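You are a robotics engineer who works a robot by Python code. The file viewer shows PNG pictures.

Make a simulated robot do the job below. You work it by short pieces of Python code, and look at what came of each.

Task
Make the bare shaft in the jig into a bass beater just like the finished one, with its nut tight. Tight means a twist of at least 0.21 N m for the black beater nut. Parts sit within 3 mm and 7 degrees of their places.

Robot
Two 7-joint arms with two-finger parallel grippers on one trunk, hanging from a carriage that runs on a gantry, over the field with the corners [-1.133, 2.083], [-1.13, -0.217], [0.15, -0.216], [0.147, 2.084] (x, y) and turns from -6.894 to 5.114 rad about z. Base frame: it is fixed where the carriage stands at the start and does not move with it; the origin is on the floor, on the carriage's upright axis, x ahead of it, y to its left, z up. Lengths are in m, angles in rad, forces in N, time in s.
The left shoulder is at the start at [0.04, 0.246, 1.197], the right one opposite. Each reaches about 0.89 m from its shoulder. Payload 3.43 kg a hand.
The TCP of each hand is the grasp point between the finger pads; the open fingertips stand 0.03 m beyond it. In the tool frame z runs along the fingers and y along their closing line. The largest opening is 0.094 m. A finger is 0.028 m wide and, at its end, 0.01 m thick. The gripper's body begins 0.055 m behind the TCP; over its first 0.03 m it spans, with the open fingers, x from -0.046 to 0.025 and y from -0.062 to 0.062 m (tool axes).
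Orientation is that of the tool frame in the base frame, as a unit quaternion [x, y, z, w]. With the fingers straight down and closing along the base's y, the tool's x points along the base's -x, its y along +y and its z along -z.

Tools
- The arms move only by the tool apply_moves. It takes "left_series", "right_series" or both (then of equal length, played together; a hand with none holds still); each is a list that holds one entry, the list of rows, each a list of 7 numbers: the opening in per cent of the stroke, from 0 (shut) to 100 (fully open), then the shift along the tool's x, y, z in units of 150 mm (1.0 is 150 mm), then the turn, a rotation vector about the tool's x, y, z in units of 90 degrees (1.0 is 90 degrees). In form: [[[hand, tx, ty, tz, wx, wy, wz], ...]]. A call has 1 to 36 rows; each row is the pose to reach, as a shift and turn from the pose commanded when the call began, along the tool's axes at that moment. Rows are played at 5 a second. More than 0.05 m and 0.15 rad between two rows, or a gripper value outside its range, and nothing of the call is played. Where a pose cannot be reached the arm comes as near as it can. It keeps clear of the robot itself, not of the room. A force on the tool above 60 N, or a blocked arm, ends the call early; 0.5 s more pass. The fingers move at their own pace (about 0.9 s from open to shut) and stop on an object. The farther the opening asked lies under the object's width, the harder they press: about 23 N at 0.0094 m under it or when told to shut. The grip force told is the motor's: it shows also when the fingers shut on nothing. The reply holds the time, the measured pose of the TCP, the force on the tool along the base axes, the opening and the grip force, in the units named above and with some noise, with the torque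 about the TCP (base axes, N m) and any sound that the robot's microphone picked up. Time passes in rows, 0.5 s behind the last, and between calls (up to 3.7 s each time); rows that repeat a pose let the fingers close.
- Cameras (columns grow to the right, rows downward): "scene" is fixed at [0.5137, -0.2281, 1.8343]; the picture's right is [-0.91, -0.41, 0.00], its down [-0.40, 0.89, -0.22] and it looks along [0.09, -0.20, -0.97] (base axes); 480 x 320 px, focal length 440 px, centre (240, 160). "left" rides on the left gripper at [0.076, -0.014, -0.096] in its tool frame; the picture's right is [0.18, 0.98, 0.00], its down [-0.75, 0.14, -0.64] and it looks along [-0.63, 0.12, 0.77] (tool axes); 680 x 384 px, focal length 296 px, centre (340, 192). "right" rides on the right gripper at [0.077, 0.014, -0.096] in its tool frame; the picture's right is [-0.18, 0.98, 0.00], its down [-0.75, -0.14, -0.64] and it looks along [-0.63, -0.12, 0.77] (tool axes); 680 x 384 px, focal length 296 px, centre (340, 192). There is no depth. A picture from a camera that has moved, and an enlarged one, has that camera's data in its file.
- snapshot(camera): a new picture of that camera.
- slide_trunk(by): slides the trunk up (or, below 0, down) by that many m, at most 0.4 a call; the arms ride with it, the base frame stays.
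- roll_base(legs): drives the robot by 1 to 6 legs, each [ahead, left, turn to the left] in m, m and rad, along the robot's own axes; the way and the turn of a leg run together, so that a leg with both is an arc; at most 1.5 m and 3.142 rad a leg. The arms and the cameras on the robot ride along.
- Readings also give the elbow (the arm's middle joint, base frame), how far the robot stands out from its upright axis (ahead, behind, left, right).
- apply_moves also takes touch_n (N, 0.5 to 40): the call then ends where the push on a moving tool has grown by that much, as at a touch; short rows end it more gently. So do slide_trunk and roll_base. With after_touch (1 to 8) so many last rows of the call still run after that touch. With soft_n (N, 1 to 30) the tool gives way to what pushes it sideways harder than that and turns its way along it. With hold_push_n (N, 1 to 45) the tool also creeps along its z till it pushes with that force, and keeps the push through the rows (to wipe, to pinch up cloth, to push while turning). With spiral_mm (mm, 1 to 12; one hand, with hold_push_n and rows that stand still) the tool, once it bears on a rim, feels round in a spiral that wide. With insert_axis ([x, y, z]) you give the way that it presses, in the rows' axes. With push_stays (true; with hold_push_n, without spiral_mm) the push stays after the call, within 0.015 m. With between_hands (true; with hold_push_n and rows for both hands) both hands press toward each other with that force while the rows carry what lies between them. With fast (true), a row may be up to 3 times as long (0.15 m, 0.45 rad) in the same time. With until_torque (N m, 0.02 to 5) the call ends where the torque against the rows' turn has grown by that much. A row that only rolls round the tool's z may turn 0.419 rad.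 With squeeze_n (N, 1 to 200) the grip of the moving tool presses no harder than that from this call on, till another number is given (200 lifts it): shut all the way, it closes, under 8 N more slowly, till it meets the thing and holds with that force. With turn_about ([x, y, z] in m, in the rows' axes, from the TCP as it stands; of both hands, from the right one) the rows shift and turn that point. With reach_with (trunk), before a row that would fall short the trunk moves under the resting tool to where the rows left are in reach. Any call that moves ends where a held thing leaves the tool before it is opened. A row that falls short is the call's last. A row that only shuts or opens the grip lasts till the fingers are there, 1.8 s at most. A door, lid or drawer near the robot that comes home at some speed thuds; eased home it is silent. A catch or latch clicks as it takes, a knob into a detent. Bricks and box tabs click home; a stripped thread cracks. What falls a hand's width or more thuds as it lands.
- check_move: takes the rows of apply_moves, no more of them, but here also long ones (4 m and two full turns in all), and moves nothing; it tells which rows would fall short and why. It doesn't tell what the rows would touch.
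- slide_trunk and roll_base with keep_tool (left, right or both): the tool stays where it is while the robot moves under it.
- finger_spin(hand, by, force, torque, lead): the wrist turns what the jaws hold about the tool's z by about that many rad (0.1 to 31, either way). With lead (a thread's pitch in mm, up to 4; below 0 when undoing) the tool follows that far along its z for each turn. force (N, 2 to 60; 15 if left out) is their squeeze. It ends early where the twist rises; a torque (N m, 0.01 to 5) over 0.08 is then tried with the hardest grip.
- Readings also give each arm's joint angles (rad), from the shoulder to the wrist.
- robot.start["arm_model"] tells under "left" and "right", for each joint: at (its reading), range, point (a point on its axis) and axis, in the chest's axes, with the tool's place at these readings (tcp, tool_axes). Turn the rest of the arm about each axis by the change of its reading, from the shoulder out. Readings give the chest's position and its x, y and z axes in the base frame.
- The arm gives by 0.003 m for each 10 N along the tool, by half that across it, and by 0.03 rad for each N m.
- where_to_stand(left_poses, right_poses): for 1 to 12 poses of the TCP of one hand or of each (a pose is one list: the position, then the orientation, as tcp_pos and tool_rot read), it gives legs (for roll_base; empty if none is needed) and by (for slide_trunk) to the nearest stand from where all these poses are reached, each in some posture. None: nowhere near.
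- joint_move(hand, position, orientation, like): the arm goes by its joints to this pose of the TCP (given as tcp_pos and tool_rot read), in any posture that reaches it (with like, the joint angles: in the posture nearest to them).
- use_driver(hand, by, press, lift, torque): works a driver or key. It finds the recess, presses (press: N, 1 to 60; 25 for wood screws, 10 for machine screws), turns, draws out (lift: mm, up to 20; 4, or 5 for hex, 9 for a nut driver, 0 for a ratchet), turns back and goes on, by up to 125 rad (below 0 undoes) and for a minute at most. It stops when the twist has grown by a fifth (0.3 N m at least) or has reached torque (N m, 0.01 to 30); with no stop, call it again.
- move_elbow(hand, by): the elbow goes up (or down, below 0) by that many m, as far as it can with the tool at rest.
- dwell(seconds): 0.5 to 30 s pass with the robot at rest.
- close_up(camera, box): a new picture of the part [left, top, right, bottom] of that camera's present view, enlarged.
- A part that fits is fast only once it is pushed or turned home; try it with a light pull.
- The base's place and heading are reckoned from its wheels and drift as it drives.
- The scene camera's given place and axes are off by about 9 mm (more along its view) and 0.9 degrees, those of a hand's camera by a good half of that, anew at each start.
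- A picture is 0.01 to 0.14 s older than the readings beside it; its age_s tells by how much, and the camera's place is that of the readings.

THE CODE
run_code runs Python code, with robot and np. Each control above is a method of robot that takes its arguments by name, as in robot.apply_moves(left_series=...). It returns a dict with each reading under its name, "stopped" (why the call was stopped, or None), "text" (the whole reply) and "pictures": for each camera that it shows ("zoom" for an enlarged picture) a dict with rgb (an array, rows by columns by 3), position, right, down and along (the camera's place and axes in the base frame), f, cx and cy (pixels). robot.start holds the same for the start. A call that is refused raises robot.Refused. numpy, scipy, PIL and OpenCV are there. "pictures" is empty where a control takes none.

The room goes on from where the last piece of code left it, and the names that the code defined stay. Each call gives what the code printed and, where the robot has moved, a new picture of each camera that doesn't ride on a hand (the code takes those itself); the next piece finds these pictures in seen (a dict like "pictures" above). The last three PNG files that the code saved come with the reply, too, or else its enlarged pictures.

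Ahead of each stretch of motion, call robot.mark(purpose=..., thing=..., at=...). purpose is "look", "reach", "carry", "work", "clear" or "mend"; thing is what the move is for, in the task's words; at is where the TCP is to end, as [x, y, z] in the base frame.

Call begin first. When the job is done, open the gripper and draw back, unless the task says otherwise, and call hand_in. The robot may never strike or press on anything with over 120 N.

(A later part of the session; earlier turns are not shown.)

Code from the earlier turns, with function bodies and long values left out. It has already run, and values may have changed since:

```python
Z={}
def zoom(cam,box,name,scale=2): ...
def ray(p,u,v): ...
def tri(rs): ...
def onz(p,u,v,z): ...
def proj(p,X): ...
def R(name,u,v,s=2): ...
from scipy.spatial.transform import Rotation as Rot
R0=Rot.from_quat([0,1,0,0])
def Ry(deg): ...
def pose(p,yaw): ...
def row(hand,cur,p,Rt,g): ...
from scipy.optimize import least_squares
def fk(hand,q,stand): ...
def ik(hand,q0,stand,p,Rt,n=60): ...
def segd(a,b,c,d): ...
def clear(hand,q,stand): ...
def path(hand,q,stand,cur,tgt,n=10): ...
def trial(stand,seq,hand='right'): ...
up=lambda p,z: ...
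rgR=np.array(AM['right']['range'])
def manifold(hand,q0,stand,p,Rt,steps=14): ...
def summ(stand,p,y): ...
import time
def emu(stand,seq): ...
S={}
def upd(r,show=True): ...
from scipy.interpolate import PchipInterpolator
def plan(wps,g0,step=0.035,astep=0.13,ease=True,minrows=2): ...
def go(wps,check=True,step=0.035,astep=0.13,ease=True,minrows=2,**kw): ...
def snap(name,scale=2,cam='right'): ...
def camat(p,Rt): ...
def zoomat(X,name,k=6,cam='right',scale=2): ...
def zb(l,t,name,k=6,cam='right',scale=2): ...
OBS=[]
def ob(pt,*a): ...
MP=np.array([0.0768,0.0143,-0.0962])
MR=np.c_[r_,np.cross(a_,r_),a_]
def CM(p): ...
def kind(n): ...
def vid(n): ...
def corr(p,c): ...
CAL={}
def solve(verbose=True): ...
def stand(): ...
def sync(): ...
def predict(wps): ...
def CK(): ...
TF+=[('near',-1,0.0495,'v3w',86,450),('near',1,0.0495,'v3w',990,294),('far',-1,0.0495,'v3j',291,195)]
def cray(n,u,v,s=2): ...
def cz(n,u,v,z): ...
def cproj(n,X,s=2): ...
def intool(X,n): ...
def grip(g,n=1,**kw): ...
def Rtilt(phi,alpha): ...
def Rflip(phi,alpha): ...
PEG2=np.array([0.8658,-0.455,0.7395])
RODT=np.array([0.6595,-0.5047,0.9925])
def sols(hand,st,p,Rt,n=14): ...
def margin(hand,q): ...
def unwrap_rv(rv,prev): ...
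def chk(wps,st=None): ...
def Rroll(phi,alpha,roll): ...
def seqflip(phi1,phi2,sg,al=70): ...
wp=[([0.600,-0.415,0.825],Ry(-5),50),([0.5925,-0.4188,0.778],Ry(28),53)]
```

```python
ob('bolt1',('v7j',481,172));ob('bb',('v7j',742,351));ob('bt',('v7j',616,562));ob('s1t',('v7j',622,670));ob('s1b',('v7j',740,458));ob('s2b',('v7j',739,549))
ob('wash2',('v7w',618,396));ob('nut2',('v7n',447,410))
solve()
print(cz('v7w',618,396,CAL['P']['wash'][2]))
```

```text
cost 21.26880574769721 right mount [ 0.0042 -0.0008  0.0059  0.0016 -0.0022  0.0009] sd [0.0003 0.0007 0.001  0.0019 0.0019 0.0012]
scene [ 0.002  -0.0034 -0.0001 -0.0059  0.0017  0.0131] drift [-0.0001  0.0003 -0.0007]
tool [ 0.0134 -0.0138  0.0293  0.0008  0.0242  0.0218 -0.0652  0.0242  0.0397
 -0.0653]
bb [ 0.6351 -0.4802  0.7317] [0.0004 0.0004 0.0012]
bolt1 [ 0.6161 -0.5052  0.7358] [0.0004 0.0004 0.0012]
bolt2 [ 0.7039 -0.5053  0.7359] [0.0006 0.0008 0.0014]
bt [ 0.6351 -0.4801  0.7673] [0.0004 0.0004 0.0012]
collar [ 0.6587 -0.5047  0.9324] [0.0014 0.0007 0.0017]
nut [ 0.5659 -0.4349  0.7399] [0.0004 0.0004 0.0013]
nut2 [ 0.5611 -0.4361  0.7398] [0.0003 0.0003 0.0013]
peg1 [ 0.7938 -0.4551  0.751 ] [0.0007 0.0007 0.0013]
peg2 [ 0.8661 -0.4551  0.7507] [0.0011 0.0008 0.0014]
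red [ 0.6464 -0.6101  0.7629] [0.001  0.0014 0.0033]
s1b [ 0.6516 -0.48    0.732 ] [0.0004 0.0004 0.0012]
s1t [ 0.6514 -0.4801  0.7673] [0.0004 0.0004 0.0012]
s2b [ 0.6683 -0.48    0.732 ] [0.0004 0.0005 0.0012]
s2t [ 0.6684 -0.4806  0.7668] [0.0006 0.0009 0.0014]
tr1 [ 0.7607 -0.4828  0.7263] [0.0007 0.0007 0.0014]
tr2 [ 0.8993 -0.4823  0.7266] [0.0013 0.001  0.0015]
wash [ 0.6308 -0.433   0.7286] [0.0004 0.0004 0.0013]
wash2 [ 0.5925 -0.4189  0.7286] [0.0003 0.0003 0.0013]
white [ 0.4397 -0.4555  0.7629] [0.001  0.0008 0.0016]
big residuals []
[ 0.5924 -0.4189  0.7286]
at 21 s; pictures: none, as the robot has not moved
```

```python
r=go([([0.5925,-0.4189,0.757],Ry(28),53),([0.5925,-0.4189,0.7485],Ry(28),53)],step=0.0025,touch_n=2.5)
print(sync())
r=upd(robot.dwell(seconds=0.5))
print(sync())
zb(227,92,'v8w',k=3)
```

```text
13 rows
stopped: stopped in row 13 (right hand): the force on the tool changed by as much as was asked; the commanded pose now lies on the row's line, as far along as the tool got t 24.7
 tcp [ 0.5906 -0.4199  0.7499] ypr [28.02 -0.17  0.19] F [-0.8, -0.9, -0.2] T [-0.02, -0.02, -0.04] w 0.0495 ff 0.0
 q [0.438, 2.204, -1.189, 1.878, -0.787, 0.367, 1.487] elbow [0.358, -0.383, 1.1886] chest [0.1462, 0.1105, 1.0223] base [0.1429, 0.1132, 0.448]
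 > right joints allow a turn about the tool's z of: [1.571, -5.061]
 > stopped in row 13 (right hand): the force on the tool changed by as much as was asked; the commanded pose now lies on the row's line, as far along as the tool got
(array([ 0.5912, -0.4205,  0.7516]), array([28.02, -0.25,  0.22]))
stopped: None t 25.2
 tcp [ 0.5907 -0.4199  0.7499] ypr [28.02 -0.28  0.17] F [1.2, -0.6, 0.2] T [0.02, 0.05, -0.01] w 0.0495 ff 0.1
 q [0.438, 2.204, -1.189, 1.878, -0.787, 0.367, 1.487] elbow [0.358, -0.383, 1.1886] chest [0.1462, 0.1106, 1.0223] base [0.1429, 0.1132, 0.448]
(array([ 0.5913, -0.4205,  0.7516]), array([28.03, -0.28,  0.24]))
v8w 3.00 times; it has an f, cx and cy of its own (384, 680, 3) 888.6 340.0 300.0
at 25 s; pictures: scene, v8w.png
```

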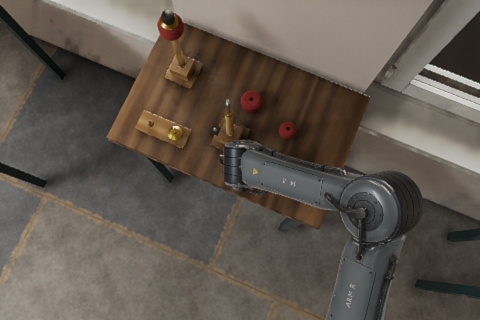

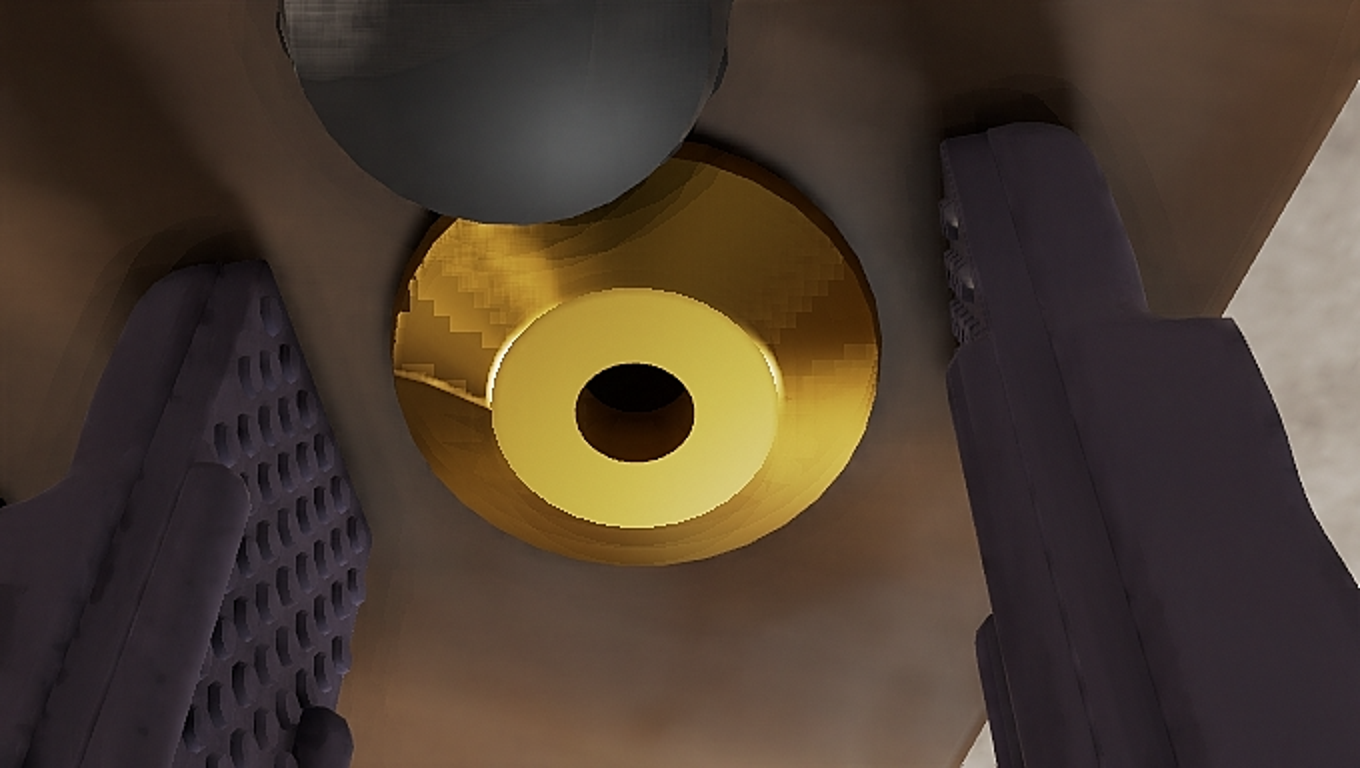

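```python
r=robot.apply_moves(right_series=[[[53,0,0,0.0005/0.15,0,0,0]]]);upd(r);print(sync())
r=grip(0,n=2,squeeze_n=5)
print(sync())
zb(227,92,'v9w',k=3)
```

```text
stopped: None t 26.3
 tcp [ 0.5929 -0.42    0.7498] ypr [27.88 -0.03  0.11] F [-0.1, -0.6, -0.4] T [-0.05, 0.02, 0.01] w 0.0495 ff 0.1
 q [0.436, 2.204, -1.185, 1.881, -0.791, 0.361, 1.492] elbow [0.358, -0.383, 1.1886] chest [0.1461, 0.1102, 1.0223] base [0.1429, 0.1132, 0.448]
 > right joints allow a turn about the tool's z of: [1.571, -5.061]
(array([ 0.592 , -0.4197,  0.7513]), array([27.96, -0.23,  0.12]))
stopped: None t 28.0
 tcp [ 0.593  -0.4185  0.75  ] ypr [27.88 -0.03  0.11] F [-0.6, 0.7, 0.1] T [0.0, -0.03, -0.03] w 0.0384 ff 6.8
 q [0.436, 2.204, -1.183, 1.883, -0.792, 0.36, 1.494] elbow [0.358, -0.383, 1.1886] chest [0.1462, 0.1106, 1.0223] base [0.1429, 0.1132, 0.448]
 > right joints allow a turn about the tool's z of: [1.571, -5.061]
(array([ 0.5931, -0.4171,  0.7503]), array([27.97, -0.24,  0.04]))
v9w 3.00 times; it has an f, cx and cy of its own (384, 680, 3) 888.6 340.0 300.0
at 28 s; pictures: scene, v9w.png
```

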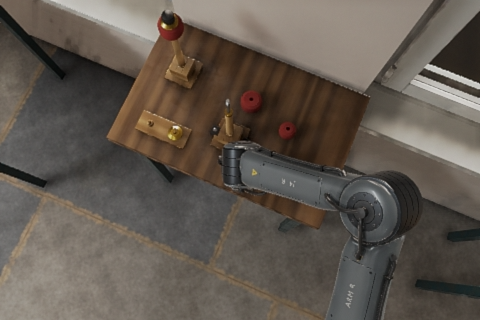

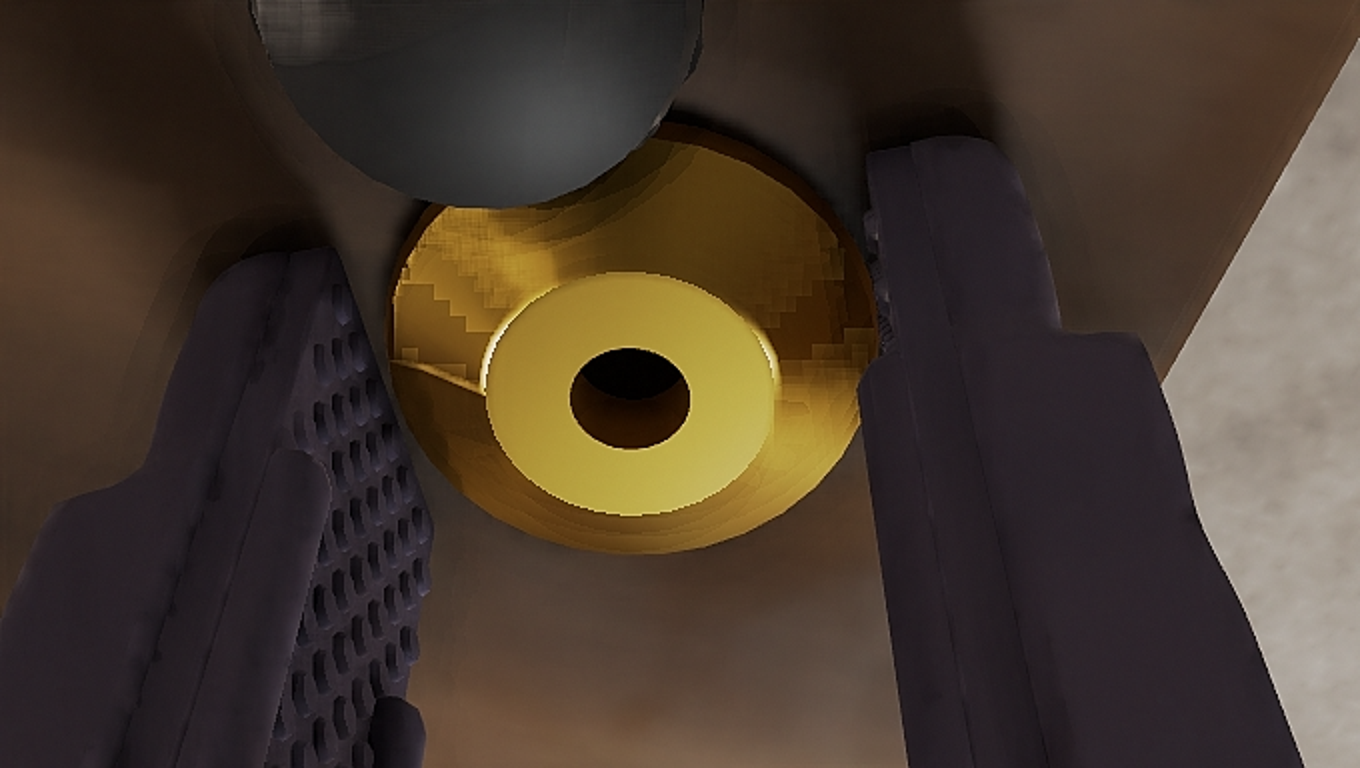

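```python
import cv2
r=robot.apply_moves(right_series=[[[0,0,0,-0.002/0.15,0,0,0],[0,0,0,-0.004/0.15,0,0,0]]]);upd(r);print(sync())
zb(227,92,'v10a',k=3)
r=upd(robot.dwell(seconds=2.0));print(sync())
zb(227,92,'v10b',k=3)
def hole(n,u,v,thr=0.62):
    im=Z[n]['rgb'].astype(float);g=im[...,0]+im[...,1]
    u//=2;v//=2
    ref=np.median(g[v-5:v+5,u+40:u+50]);m=(g<thr*ref).astype(np.uint8)
    nl,lab=cv2.connectedComponents(m);c=(lab==lab[v,u]).astype(np.uint8)
    cs=cv2.findContours(c,cv2.RETR_EXTERNAL,cv2.CHAIN_APPROX_NONE)[0][0]
    e=cv2.fitEllipse(cs);return np.array(e[0])*2+1,np.array(e[1])*2+2
for n in ('v9w','v10a','v10b'): print(n,hole(n,630,390))
```

```text
stopped: None t 28.7
 tcp [ 0.5924 -0.4192  0.7541] ypr [27.88 -0.11 -0.03] F [0.0, 0.4, -0.4] T [0.0, -0.05, 0.03] w 0.0384 ff 6.9
 q [0.436, 2.21, -1.178, 1.881, -0.796, 0.367, 1.491] elbow [0.3556, -0.3803, 1.1915] chest [0.1462, 0.1106, 1.0223] base [0.1429, 0.1132, 0.448]
 > right joints allow a turn about the tool's z of: [1.571, -5.061]
(array([ 0.5927, -0.4201,  0.7544]), array([27.89, -0.25,  0.06]))
v10a 3.00 times; it has an f, cx and cy of its own (384, 680, 3) 888.6 340.0 300.0
stopped: None t 30.7
 tcp [ 0.5922 -0.4191  0.7539] ypr [27.88 -0.03  0.11] F [-0.2, -0.2, -1.0] T [-0.03, 0.0, 0.02] w 0.0384 ff 7.0
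 q [0.436, 2.21, -1.178, 1.881, -0.796, 0.368, 1.491] elbow [0.3556, -0.3803, 1.1915] chest [0.1462, 0.1106, 1.0223] base [0.1429, 0.1132, 0.448]
(array([ 0.5926, -0.42  ,  0.7543]), array([27.88, -0.24,  0.09]))
v10b 3.00 times; it has an f, cx and cy of its own (384, 680, 3) 888.6 340.0 300.0
v9w (array([630.1744, 398.7727]), array([101.4507, 120.6243]))
v10a (array([630.1757, 398.7885]), array([101.4597, 120.6114]))
v10b (array([630.1757, 398.7885]), array([101.4597, 120.6114]))
at 31 s; pictures: scene, v10a.png, v10b.png
```

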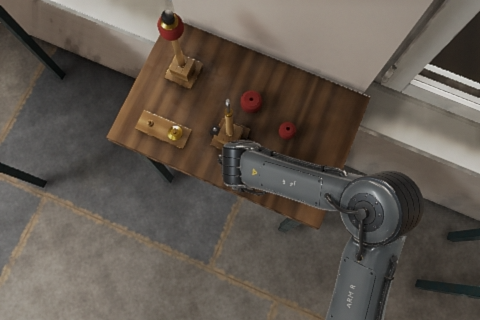

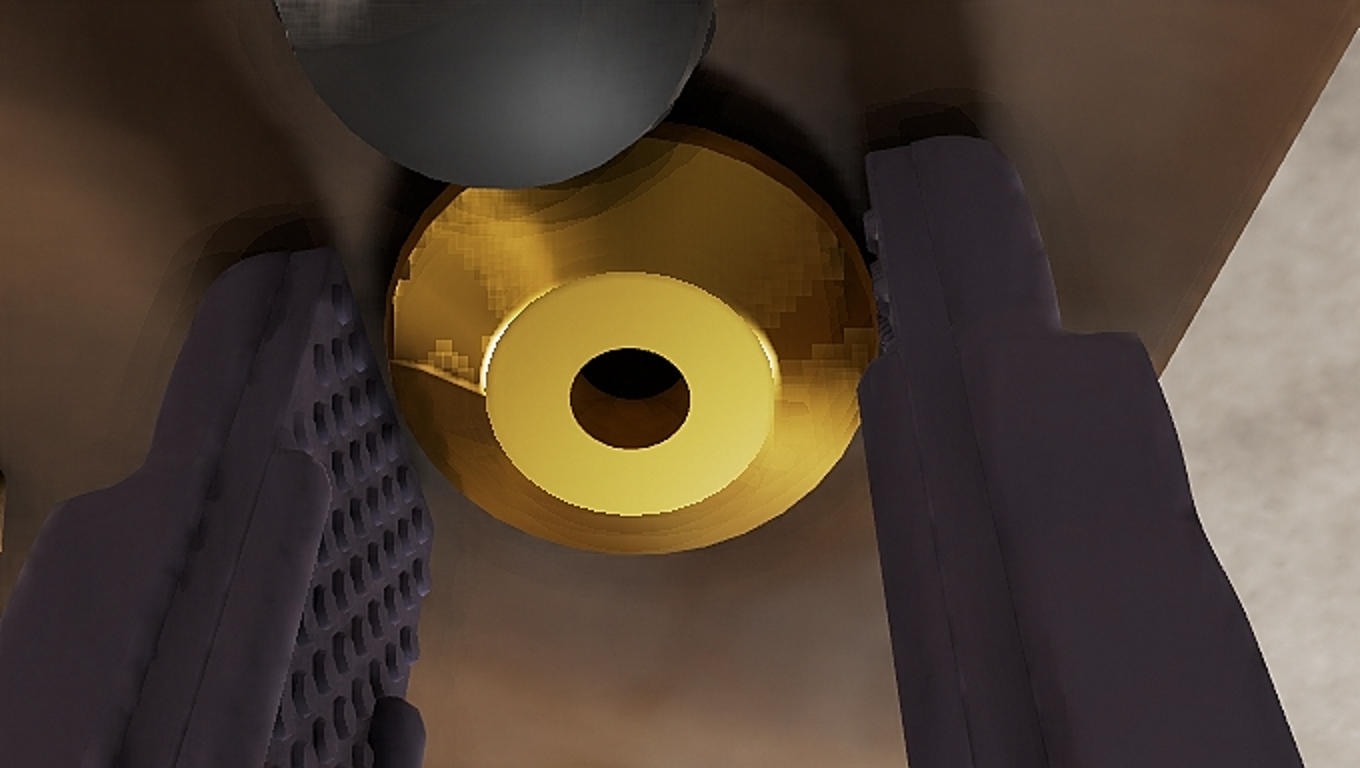

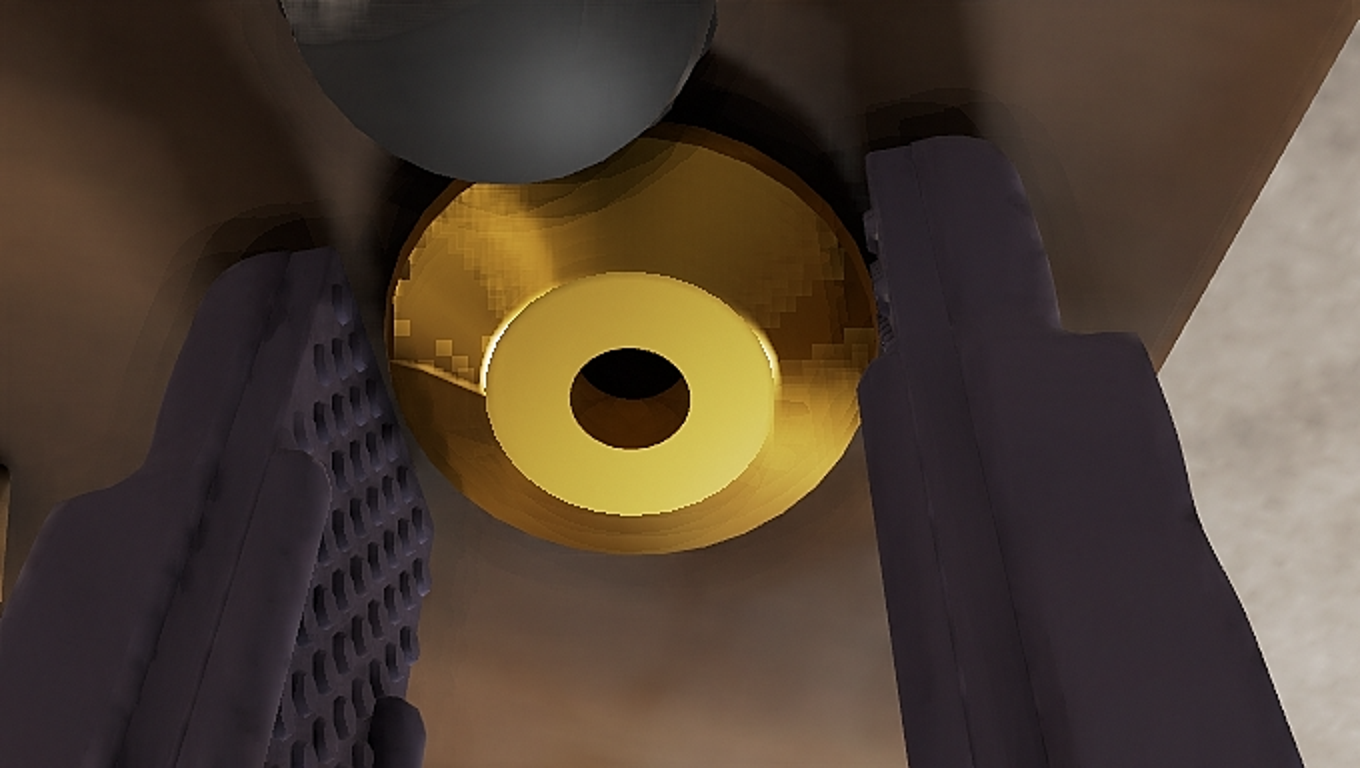

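```python
def selfm(hand,q,st,p,Rt,steps=25):
    return manifold(hand,q,st,p,Rt,steps)
def lowest(q,st):
    """least height over the table top of arm capsules that are over the table"""
    P,A,tcp,Rc=fk('right',q,st);m=1
    for a,b,r in [(P[1],P[3],0.06),(P[3],P[4],0.05),(P[4]-0.03*A[4],P[4]+0.03*A[4],0.045),(P[5]-0.03*A[5],P[5]+0.03*A[5],0.043),(P[6],P[6]+0.05*A[5],0.022)]:
        X=a+(b-a)*np.linspace(0,1,15)[:,None]
        d=np.c_[np.maximum(0,np.maximum(0.365-X[:,0],X[:,0]-0.96)),np.maximum(0,X[:,1]+0.372),np.maximum(0,X[:,2]-0.722)]
        m=min(m,(np.linalg.norm(d,axis=1)-r).min(),(np.linalg.norm(X-[0.44,-0.455,0.74],axis=1)-r-0.035).min())
    return m
OFF=np.array([-0.005,0,0.021])
t0=time.time();BEST={}
for zt in (0.9,0.96,1.02,1.1):
    st=(0.146,0.111,0.448,zt)
    for phi in (20,0,-20,-40,-60):
        Rt=Rflip(phi,70);p=RODT+[0,0,-0.02]-Rt.apply(OFF)
        al=[]
        for q in sols('right',st,p,Rt,10):
            if any(np.abs(q-b).max()<0.4 for b in al): continue
            al+=selfm('right',q,st,p,Rt,12)
        al=[q for q in al if lowest(q,st)>0.03]
        al.sort(key=lambda q:-margin('right',q));BEST[zt,phi]=al
        hi=[q for q in al if q[1]>1.2];lo=[q for q in al if q[1]<=1.2]
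        f=lambda L:'-' if not L else '%s m%.2f low%.2f el%s'%(L[0].round(1),margin('right',L[0]),lowest(L[0],st),fk('right',L[0],st)[0][3].round(2))
        print(zt,phi,'HI',f(hi),'| LO',f(lo))
print(time.time()-t0)
```

```text
0.9 20 HI - | LO -
0.9 0 HI - | LO -
0.9 -20 HI - | LO [-0.8  0.5  1.6  2.1 -0.3 -0.2  1.1] m0.37 low0.04 el[ 0.19 -0.35  0.69]
0.9 -40 HI [ 0.8  2.4 -1.7  2.2  1.2 -0.9  1.3] m0.12 low0.05 el[ 0.23 -0.39  1.06] | LO [ 2.7  0.4  2.   2.2 -0.8 -1.5 -2.1] m0.28 low0.10 el[ 0.49 -0.17  1.17]
0.9 -60 HI - | LO [-0.1  0.5  1.   2.2  0.8 -0.7 -0.3] m0.30 low0.03 el[ 0.36 -0.28  0.62]
0.96 20 HI - | LO [-0.6  0.6  1.7  1.6 -0.9  0.7  1. ] m0.51 low0.06 el[ 0.25 -0.36  0.76]
0.96 0 HI - | LO -
0.96 -20 HI - | LO -
0.96 -40 HI - | LO -
0.96 -60 HI - | LO [-0.3  0.5  0.9  2.2  0.8 -0.6 -0.2] m0.32 low0.04 el[ 0.31 -0.27  0.67]
1.02 20 HI - | LO [-0.6  0.6  1.6  1.5 -0.9  0.7  0.8] m0.54 low0.08 el[ 0.24 -0.35  0.8 ]
1.02 0 HI [ 1.2  2.3 -2.1  1.8  1.2  0.1  1.7] m0.22 low0.05 el[ 0.21 -0.42  1.07] | LO -
1.02 -20 HI - | LO [-0.4  0.2  1.5  2.1 -0.4 -0.1  0.7] m0.45 low0.03 el[ 0.23 -0.24  0.72]
1.02 -40 HI [-0.2  2.4 -1.1  2.2 -0.7 -1.8 -2.5] m0.21 low0.11 el[ 0.46 -0.3   1.23] | LO -
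1.02 -60 HI - | LO [-0.4  0.4  0.8  2.1  1.  -0.4 -0. ] m0.39 low0.05 el[ 0.27 -0.29  0.74]
1.1 20 HI - | LO -
1.1 0 HI - | LO [-0.4  0.3  1.5  1.7 -0.7  0.4  0.6] m0.69 low0.07 el[ 0.23 -0.26  0.81]
1.1 -20 HI - | LO [-0.5  0.2  1.3  2.  -0.2  0.1  0.7] m0.55 low0.04 el[ 0.18 -0.24  0.81]
1.1 -40 HI - | LO [ 0.7  0.1  2.   2.  -1.  -0.3 -0.2] m0.47 low0.06 el[ 0.49 -0.05  0.83]
1.1 -60 HI - | LO [-0.4  0.3  0.7  2.   0.9 -0.2  0.1] m0.51 low0.09 el[ 0.25 -0.25  0.8 ]
12.072085618972778
at 31 s; pictures: none, as the robot has not moved
```

```python
mid=rgR.mean(1);half=(rgR[:,1]-rgR[:,0])/2
def ikm(q0,st,p,Rt):
    def f(q):
        P,A,tcp,Rc=fk('right',q,st)
        m=np.minimum(q-rgR[:,0],rgR[:,1]-q)
        return np.r_[(tcp-p)*1000,(Rt*Rot.from_matrix(Rc).inv()).as_rotvec()*200,3*np.maximum(0,0.6-m)**2,0.03*(q-q0)]
    s=least_squares(f,np.clip(q0,rgR[:,0]+1e-3,rgR[:,1]-1e-3),bounds=(rgR[:,0],rgR[:,1]),max_nfev=40)
    return s.x,np.linalg.norm(s.fun[:6])
t0=time.time()
for zt in (0.88,0.95,1.02):
    st=(0.146,0.111,0.448,zt)
    for phi in (30,15,0,-15,-30):
        Rt=Rflip(phi,70);o=''
        q=np.array([1.2,2.0,-1.9,1.8,1.0,0.1,1.7])
        for dz in (0.02,-0.055):
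            q,e=ikm(q,st,RODT+[0,0,dz]-Rt.apply(OFF),Rt)
            o+=' %s e%.1f m%.2f low%.2f el%s'%(q.round(1),e,margin('right',q),lowest(q,st),fk('right',q,st)[0][3].round(2))
        print(zt,phi,o)
    for phi in (-35,-50):
        Rt=Rtilt(phi,70);q,e=ikm(np.array([0.4,1.7,-1.2,1.6,0.2,-0.8,-1.0]),st,PEG2-Rt.apply(OFF),Rt)
        print('   peg',phi,q.round(1),'e%.1f m%.2f low%.3f'%(e,margin('right',q),lowest(q,st)),fk('right',q,st)[0][3].round(2),min(clear('right',q,st)[0].values()))
print(time.time()-t0)
```

```text
0.88 30  [ 1.3  2.4 -1.6  1.4  1.1  0.8  2.4] e0.0 m0.21 low0.09 el[ 0.22 -0.42  0.94] [ 1.4  2.3 -1.8  1.4  1.1  0.8  2.2] e0.0 m0.24 low0.04 el[ 0.22 -0.43  0.9 ]
0.88 15  [ 1.   2.5 -1.7  1.6  1.1  0.3  2.2] e0.0 m0.08 low0.08 el[ 0.2  -0.39  1.02] [ 1.1  2.4 -1.9  1.6  1.1  0.4  2.1] e0.0 m0.15 low0.02 el[ 0.2  -0.41  0.97]
0.88 0  [ 0.6  2.6 -1.7  1.8  1.3 -0.1  2.1] e0.0 m0.00 low0.09 el[ 0.23 -0.35  1.09] [ 0.9  2.5 -1.9  1.9  1.2  0.   1.9] e0.0 m0.09 low0.02 el[ 0.21 -0.39  1.02]
0.88 -15  [ 0.3  2.6 -1.7  2.   1.5 -0.5  2. ] e8.9 m0.00 low0.09 el[ 0.3  -0.32  1.13] [ 0.8  2.5 -1.8  2.   1.2 -0.3  1.7] e0.0 m0.07 low0.02 el[ 0.22 -0.38  1.05]
0.88 -30  [ 2.4  2.5 -1.5  2.2 -0.3 -0.6  1.1] e0.0 m0.04 low0.03 el[ 0.22 -0.37  0.7 ] [ 0.9  2.5 -1.8  2.2  1.1 -0.7  1.5] e0.0 m0.09 low0.02 el[ 0.21 -0.39  1.03]
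   peg -35 [ 0.7  1.9 -1.   1.8 -0.4 -0.8 -0.8] e0.0 m0.62 low0.033 [ 0.39 -0.41  0.97] 0.077
   peg -50 [ 0.8  1.7 -0.9  1.7 -0.9 -1.1 -0.6] e0.0 m0.54 low0.054 [ 0.43 -0.4   0.91] 0.112
0.95 30  [ 1.4  2.3 -1.8  1.4  1.1  0.8  2.2] e0.0 m0.24 low0.09 el[ 0.22 -0.43  0.98] [ 1.6  2.3 -2.   1.4  1.1  0.9  2.1] e0.0 m0.26 low0.04 el[ 0.22 -0.43  0.93]
0.95 15  [ 1.1  2.4 -1.9  1.6  1.1  0.4  2.1] e0.0 m0.15 low0.09 el[ 0.2  -0.41  1.05] [ 1.3  2.4 -2.   1.6  1.1  0.5  1.9] e0.0 m0.21 low0.02 el[ 0.21 -0.42  0.99]
0.95 0  [ 0.9  2.5 -1.9  1.9  1.2  0.   1.9] e0.0 m0.09 low0.09 el[ 0.21 -0.39  1.1 ] [ 1.1  2.4 -2.   1.8  1.2  0.1  1.7] e0.0 m0.18 low0.02 el[ 0.21 -0.41  1.03]
0.95 -15  [ 0.8  2.5 -1.8  2.   1.2 -0.3  1.7] e0.0 m0.06 low0.09 el[ 0.22 -0.38  1.12] [ 1.1  2.4 -2.   2.   1.2 -0.2  1.5] e0.0 m0.17 low0.02 el[ 0.21 -0.41  1.04]
0.95 -30  [ 0.9  2.5 -1.7  2.2  1.1 -0.7  1.5] e0.0 m0.08 low0.09 el[ 0.21 -0.39  1.11] [ 1.3  2.4 -2.   2.1  1.2 -0.5  1.2] e0.0 m0.19 low0.00 el[ 0.2  -0.42  1.01]
   peg -35 [ 0.5  1.9 -1.1  1.7 -0.2 -0.8 -0.8] e0.0 m0.70 low0.032 [ 0.41 -0.4   1.02] 0.072
   peg -50 [ 0.9  1.7 -1.2  1.6 -0.7 -1.1 -0.6] e0.0 m0.78 low0.053 [ 0.44 -0.4   0.96] 0.11
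1.02 30  [ 1.6  2.3 -2.   1.4  1.1  0.9  2.1] e0.0 m0.26 low0.09 el[ 0.22 -0.43  1.  ] [ 1.8  2.3 -2.2  1.3  1.   1.   2. ] e0.0 m0.26 low0.04 el[ 0.23 -0.42  0.95]
1.02 15  [ 1.3  2.4 -2.   1.6  1.1  0.4  1.9] e0.0 m0.20 low0.09 el[ 0.2  -0.42  1.07] [ 1.6  2.3 -2.2  1.5  1.1  0.6  1.8] e0.0 m0.23 low0.02 el[ 0.21 -0.42  1.  ]
1.02 0  [ 1.1  2.4 -2.   1.8  1.2  0.1  1.8] e0.0 m0.17 low0.09 el[ 0.21 -0.41  1.11] [ 1.4  2.3 -2.2  1.7  1.2  0.2  1.6] e0.0 m0.22 low0.02 el[ 0.2  -0.42  1.04]
1.02 -15  [ 1.1  2.4 -2.   2.   1.2 -0.2  1.5] e0.0 m0.16 low0.09 el[ 0.21 -0.41  1.12] [ 1.4  2.3 -2.3  1.9  1.2 -0.1  1.4] e0.0 m0.22 low0.02 el[ 0.2  -0.42  1.04]
1.02 -30  [ 1.2  2.4 -2.   2.1  1.2 -0.5  1.2] e0.0 m0.18 low0.08 el[ 0.2  -0.42  1.08] [ 1.6  2.4 -2.3  2.   1.2 -0.4  1.1] e0.0 m0.21 low0.00 el[ 0.2  -0.42  1.  ]
   peg -35 [ 0.5  1.7 -1.2  1.6 -0.  -0.9 -0.9] e0.0 m0.83 low0.032 [ 0.43 -0.4   1.05] 0.068
   peg -50 [ 0.6  1.6 -1.1  1.6 -0.5 -1.1 -0.7] e0.0 m0.90 low0.053 [ 0.46 -0.39  1.01] 0.11
6.0732316970825195
at 31 s; pictures: none, as the robot has not moved
```

```python
def onaxis(n,u,v,xy):
    o,d=cray(n,u,v);t=((np.array(xy[:2])-o[:2])@d[:2])/(d[:2]@d[:2]);X=o+t*d;return X,np.linalg.norm(X[:2]-xy[:2])
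print('shoulder',onaxis('v3c',1083,441,CAL['P']['peg2']),onaxis('v2cup',1133,517,CAL['P']['peg2']))
print('cup top',onaxis('v3c',470,340,CAL['P']['peg1']),onaxis('v2cup',418,376,CAL['P']['peg1']))
def avg():
    a=S['p'].copy();S['p']=np.array(S['r']['right_tcp_pos']);b=S['p'].copy();sync();S['p']=(S['p']+b)/2;return S['p']
avg()
wp=[([0.597,-0.415,0.778],Ry(28),0),([0.66,-0.402,0.793],Ry(30),0),([0.76,-0.402,0.795],Ry(50),0),([0.825,-0.415,0.794],Ry(100),0),([0.852,-0.438,0.7915],Ry(130),0)]
predict(wp)
```

```text
shoulder (array([ 0.8659, -0.4555,  0.7378]), np.float64(0.0003708021737718601)) (array([ 0.8662, -0.4548,  0.739 ]), np.float64(0.0003970170756397488))
cup top (array([ 0.7936, -0.4554,  0.7452]), np.float64(0.0003535875057777247)) (array([ 0.7941, -0.4545,  0.7466]), np.float64(0.0006733262419478127))
[0.597, -0.415, 0.778] e 0.000 [ 0.43  2.25 -1.12  1.89 -0.84  0.41  1.5 ] {'fore': 0.093, 'm5': 0.079, 'm6': 0.056, 'box': 0.077, 'wall': 0.313} [ 0.35 -0.38  1.2 ]
[0.66, -0.402, 0.793] e 0.000 [ 0.28  2.15 -0.88  1.73 -0.95  0.46  1.47] {'fore': 0.093, 'm5': 0.083, 'm6': 0.044, 'box': 0.073, 'wall': 0.317} [ 0.39 -0.37  1.19]
[0.76, -0.402, 0.795] e 0.000 [-0.28  2.08 -0.41  1.35 -0.96  0.62  1.09] {'fore': 0.116, 'm5': 0.118, 'm6': 0.069, 'box': 0.113, 'wall': 0.34} [ 0.48 -0.34  1.16]
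[0.825, -0.415, 0.794] e 0.000 [-0.72  2.21 -0.36  1.06 -0.59  0.92  0.42] {'fore': 0.133, 'm5': 0.143, 'm6': 0.111, 'box': 0.157, 'wall': 0.337} [ 0.54 -0.28  1.15]
[0.852, -0.438, 0.7915] e 0.000 [-0.92  2.22 -0.39  0.85 -0.31  1.08  0.08] {'fore': 0.12, 'm5': 0.13, 'm6': 0.101, 'box': 0.138, 'wall': 0.311} [ 0.57 -0.27  1.12]
every row is in reach
at 31 s; pictures: scene
```

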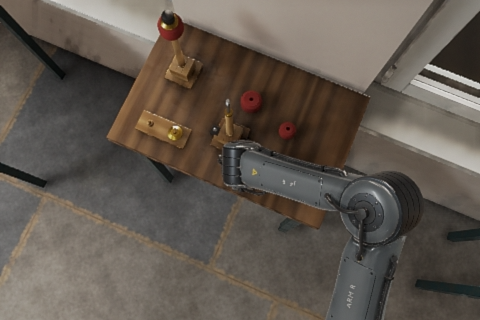

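```python
robot.mark(purpose='mend',thing='fallen lower brass washer, to its peg for a side grip',at=[0.866,-0.455,0.768])
wp=[([0.597,-0.416,0.776],Ry(28),0),([0.66,-0.412,0.791],Ry(30),0),([0.76,-0.412,0.793],Ry(50),0),([0.825,-0.42,0.793],Ry(100),0),([0.852,-0.438,0.7915],Ry(130),0)]
r=go(wp,step=0.018,astep=0.11)
print(sync());CK()
snap('v11');zb(227,60,'v11w',k=3)
```

```text
25 rows
stopped: None t 36.0
 tcp [ 0.8513 -0.4386  0.7909] ypr [129.84   0.06  -0.15] F [0.8, 0.3, -0.2] T [0.01, 0.0, -0.03] w 0.0384 ff 7.1
 q [-0.927, 2.217, -0.375, 0.843, -0.325, 1.08, 0.068] elbow [0.5636, -0.2684, 1.1149] chest [0.1463, 0.1107, 1.0223] base [0.1429, 0.1132, 0.448]
 > right joints allow a turn about the tool's z of: [3.491, -4.014]
(array([ 0.8516, -0.4365,  0.7917]), array([129.81,  -0.24,  -0.1 ]))
{'fore': 0.12, 'm5': 0.132, 'm6': 0.101, 'box': 0.138, 'wall': 0.312}
v11w 3.00 times; it has an f, cx and cy of its own (384, 680, 3) 888.6 340.0 396.0
at 36 s; pictures: scene, v11.png, v11w.png
```

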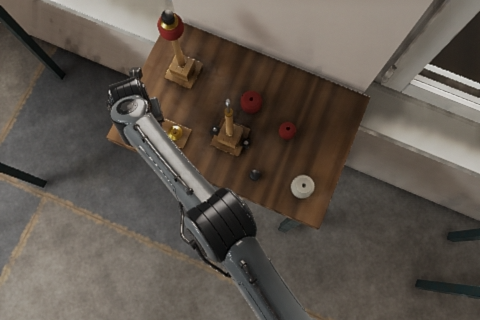

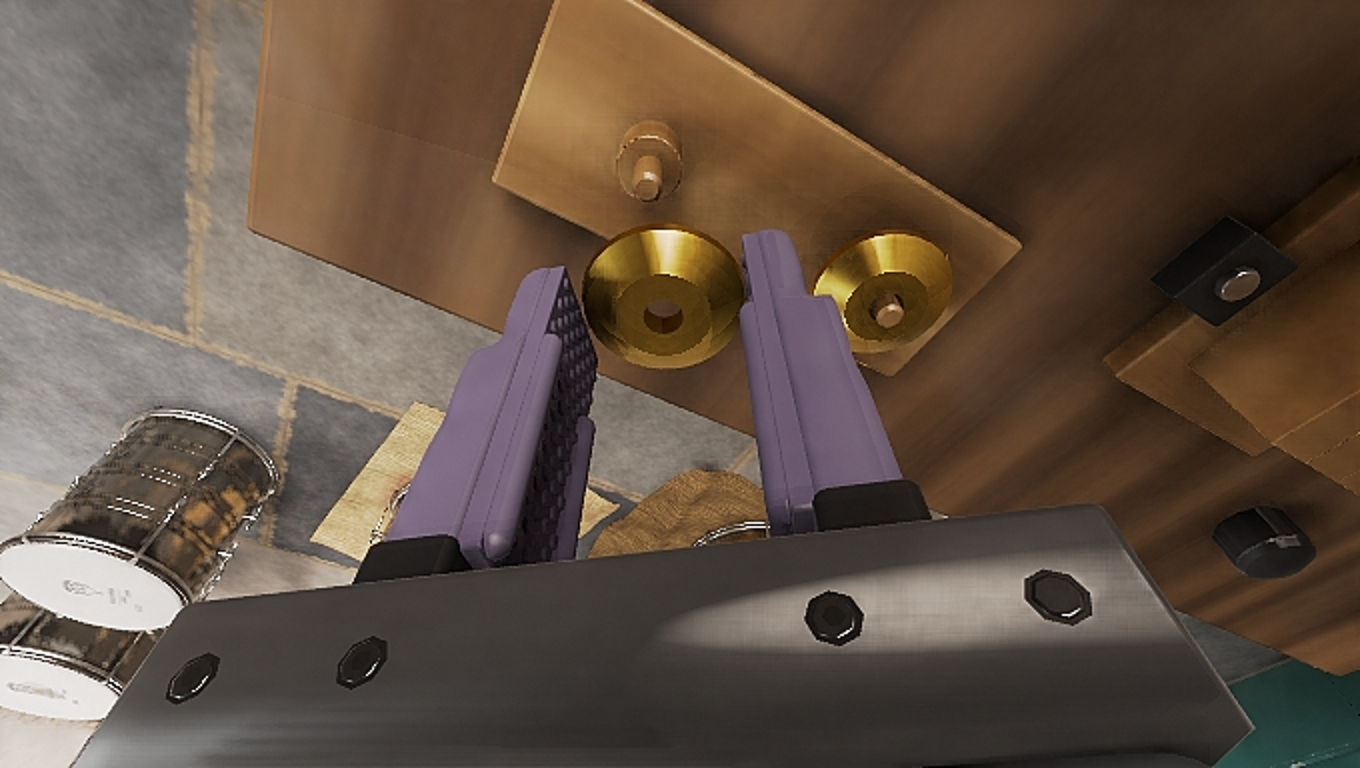

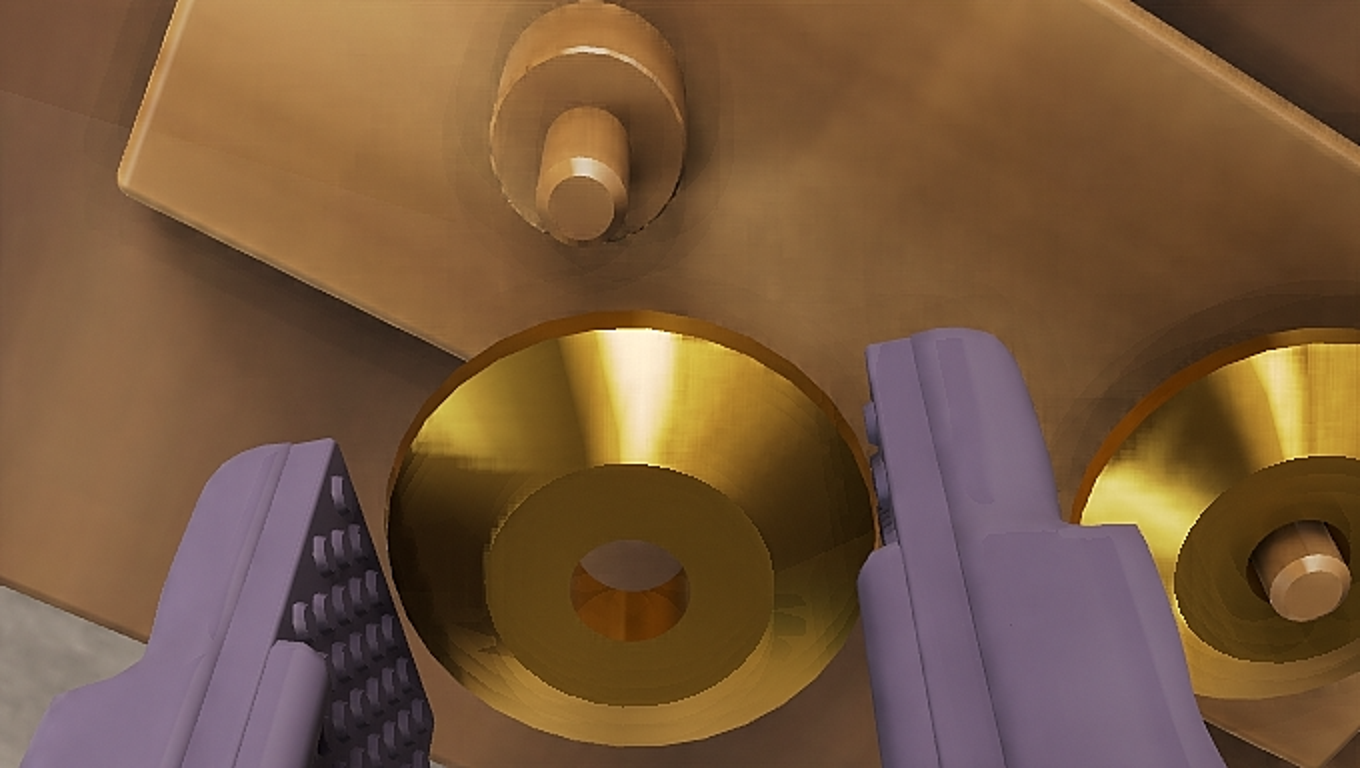

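```python
import inspect
ob('peg2',('v11w',581,208));ob('peg1',('v11w',1309,593));ob('bolt2',('v11',1240,285));ob('tr1',('v11',1021,245))
ob('sh2',('v11w',588,147),('v3c',1083,441),('v2cup',1133,517))
ob('cup1',('v11w',1297,559),('v3c',470,340),('v2cup',418,376))
VN=np.array([8e-4]*3+[2e-3]*3)
def solve(verbose=True,show=None):
    names=sorted({o[0] for o in OBS});views=sorted({vid(o[1]) for o in OBS if kind(o[1]) in('r','r0')})
    X0=[tri([ray(Z[n],u,v) for q,n,u,v in OBS if q==k])[0] for k in names]
    x0=np.r_[CAL['x'][:31],np.zeros(6*len(views)),np.ravel(X0)]
    vi={n:views.index(vid(n)) for n in {o[1] for o in OBS} if kind(n) in('r','r0')}
    def campose(n,x):
        k=kind(n);p=Z[n]
        o,M=corr(p,x[{'r':0,'r0':0,'s':6,'l':12}[k]:][:6])
        if k in('r','r0') and vid(n) in views:
            e=x[31+6*views.index(vid(n)):][:6];o=o+e[:3];M=Rot.from_rotvec(e[3:]).as_matrix()@M
        if k!='r':
            B=Rot.from_euler('z',x[20]).as_matrix();c=np.array([0.14,0.11,0]);o=B@(o-c)+c+[x[18],x[19],0];M=B@M
        return o,M
    def res(x,det=False):
        P=x[31+6*len(views):].reshape(-1,3);out=[];cache={}
        for q,n,u,v in OBS:
            key=(kind(n),vi.get(n))
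            if key not in cache: cache[key]=campose(n,x)
            o,M=cache[key];p=Z[n];c=M.T@(P[names.index(q)]-o)
            out+=[(p['cx']+p['f']*c[0]/c[2]-u)/1.0,(p['cy']+p['f']*c[1]/c[2]-v)/1.0]
        o=MP+MR@x[:3];M=MR@Rot.from_rotvec(x[3:6]).as_matrix();t=x[21:31]
        for k,s,w,n,u,v in TF:
            X={'near':[t[0],s*(w/2+t[3]),t[2]],'far':[t[1],s*(w/2+t[3]),t[2]],'si':[t[4],s*t[5],t[6]],'so':[t[7],s*t[8],t[9]]}[k]
            c=M.T@(np.array(X)-o);p=Z[n];sg=3 if k in('near','far') else 1.5
            out+=[(p['cx']+p['f']*c[0]/c[2]-u/2)/sg,(p['cy']+p['f']*c[1]/c[2]-v/2)/sg]
        if det: return out
        pri=np.r_[x[:3]/0.004,x[3:6]/0.006,x[6:9]/0.007,x[9:12]/0.01,x[12:15]/0.004,x[15:18]/0.006,x[18:20]/0.004,x[20]/0.008,
            (t[0]+t[1])/0.0005,(t[0]-t[1]-0.027)/0.002,(t[2]-0.0295)/0.0007,(t[3]-0.0007)/0.001,(t[4]-t[7])/0.0003,(t[6]-t[9])/0.0003,(t[4]-0.025)/0.003,
            (x[31:31+6*len(views)].reshape(-1,6)/VN).ravel()]
        return np.r_[out,pri]
    s=least_squares(res,x0,x_scale=0.001,loss='soft_l1',f_scale=2,max_nfev=25);x=s.x
    sd=np.sqrt(np.diag(np.linalg.pinv(s.jac.T@s.jac)))
    CAL.update(x=x,P=dict(zip(names,x[31+6*len(views):].reshape(-1,3))),campose=lambda n:campose(n,x))
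    print('cost',s.cost,'right mount',x[:6],'sd',sd[:6],'tool',x[21:25])
    for i,k in enumerate(names):
        if show is None or k in show: print(k,CAL['P'][k],sd[31+6*len(views)+3*i:][:3])
    d=np.array(res(x,True)).reshape(-1,2)
    print('big residuals',[(o[:2] if len(o)==4 else o[:4],e.round(1)) for o,e in zip(OBS+TF,d) if np.linalg.norm(e)>2.5])
def mount(): x=CAL['x'];return MP+MR@x[:3],MR@Rot.from_rotvec(x[3:6]).as_matrix()
def toolpose(n):
    o,M=CAL['campose'](n);mo,mM=mount();Rt=M@mM.T;return o-Rt@mo,Rot.from_matrix(Rt)
def tray(n,u,v):
    p=Z[n];mo,mM=mount();d=mM@np.array([(u/2-p['cx'])/p['f'],(v/2-p['cy'])/p['f'],1]);return mo,d
def tz(n,u,v,z):
    o,d=tray(n,u,v);return o+d*(z-o[2])/d[2]
def tproj(n,X):
    p=Z[n];mo,mM=mount();c=(np.array(X)-mo)@mM
    return 2*np.stack([p['cx']+p['f']*c[...,0]/c[...,2],p['cy']+p['f']*c[...,1]/c[...,2]],-1)
t0=time.time();solve(show=['peg1','peg2','sh2','cup1','wash2','collar','red','nut2','tr1']);print(time.time()-t0)
tp,tR=toolpose('v11w');print(tp,(tR*R0.inv()).as_euler('ZYX',degrees=True))
print('peg in tool',tR.inv().apply(CAL['P']['peg2']-tp))
for z in (0.021,0.022,0.023): print(z,tz('v11w',630,591,z),np.linalg.norm(tz('v11w',387,530,z+0.005)-tz('v11w',877,530,z+0.005)))
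z=tR.inv().apply(CAL['P']['peg2']-tp)[2]
print('peg dia',np.linalg.norm(tz('v11w',536,200,z+0.001)-tz('v11w',628,200,z+0.001)))
```

```text
cost 36.01773096828093 right mount [ 0.0041 -0.0002  0.0043  0.0002 -0.0017  0.001 ] sd [0.0003 0.0007 0.0012 0.0022 0.002  0.0012] tool [ 0.0135 -0.0138  0.0282  0.001 ]
collar [ 0.6603 -0.5049  0.9329] [0.0016 0.0008 0.0019]
cup1 [ 0.7942 -0.4551  0.748 ] [0.0006 0.0005 0.0013]
nut2 [ 0.5613 -0.4361  0.742 ] [0.0006 0.0005 0.0014]
peg1 [ 0.794  -0.455   0.7531] [0.0006 0.0005 0.0013]
peg2 [ 0.8659 -0.4549  0.7532] [0.0007 0.0006 0.0013]
red [ 0.648  -0.6124  0.7581] [0.0011 0.0017 0.0046]
sh2 [ 0.866  -0.455   0.7409] [0.0007 0.0006 0.0013]
tr1 [ 0.761  -0.4828  0.7283] [0.0006 0.0006 0.0014]
wash2 [ 0.5926 -0.4189  0.731 ] [0.0005 0.0005 0.0014]
big residuals [(('collar', 's_rod'), array([-2.8, -0.9])), (('red', 'r_a'), array([-1. , -2.6]))]
5.409058332443237
[ 0.8514 -0.4363  0.7917] [129.7415  -0.2562  -0.0753]
peg in tool [0.0237 0.0008 0.0384]
0.021 [0.0005 0.0001 0.021 ] 0.037988797396666954
0.022 [-0.0002 -0.0001  0.022 ] 0.03830866897723925
0.023 [-0.0008 -0.0002  0.023 ] 0.03862854055781154
peg dia 0.006977020420766843
at 36 s; pictures: none, as the robot has not moved
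```

```python
def rel(pts,g,step=0.004,**kw):
    """smooth relative path in tool axes (m)"""
    V=np.array([[0,0,0]]+pts,float);L=np.r_[0,np.cumsum(np.linalg.norm(np.diff(V,axis=0),axis=1))]
    n=max(1,int(np.ceil(L[-1]/step)));X=PchipInterpolator(L,V,axis=0)(np.linspace(0,L[-1],n+1)[1:])
    rows=[[float(g)]+[float(a) for a in x/0.15]+[0,0,0] for x in X]
    p0,Ra=S['p'].copy(),S['R']
    r=robot.apply_moves(right_series=[rows],**kw);S['g']=g;upd(r);avg();print(' moved',Ra.inv().apply(S['p']-p0));return r
avg()
r=rel([[0.016,0.0005,0.002],[0.0233,0.0008,0.006],[0.0233,0.0008,0.0225]],0,step=0.003,touch_n=3)
zb(227,92,'v12w',k=3)
```

```text
stopped: None t 39.2
 tcp [ 0.8659 -0.4562  0.7689] ypr [129.59   0.1   -0.05] F [0.8, 0.1, -0.9] T [0.0, -0.02, 0.03] w 0.0384 ff 6.8
 q [-1.168, 2.169, -0.246, 0.613, -0.225, 1.171, 0.127] elbow [0.5734, -0.2718, 1.0684] chest [0.1462, 0.1106, 1.0223] base [0.1429, 0.1132, 0.448]
 > right joints allow a turn about the tool's z of: [2.793, -3.491]
 moved [0.0235 0.0007 0.0221]
v12w 3.00 times; it has an f, cx and cy of its own (384, 680, 3) 888.6 340.0 300.0
at 39 s; pictures: scene, v12w.png
```

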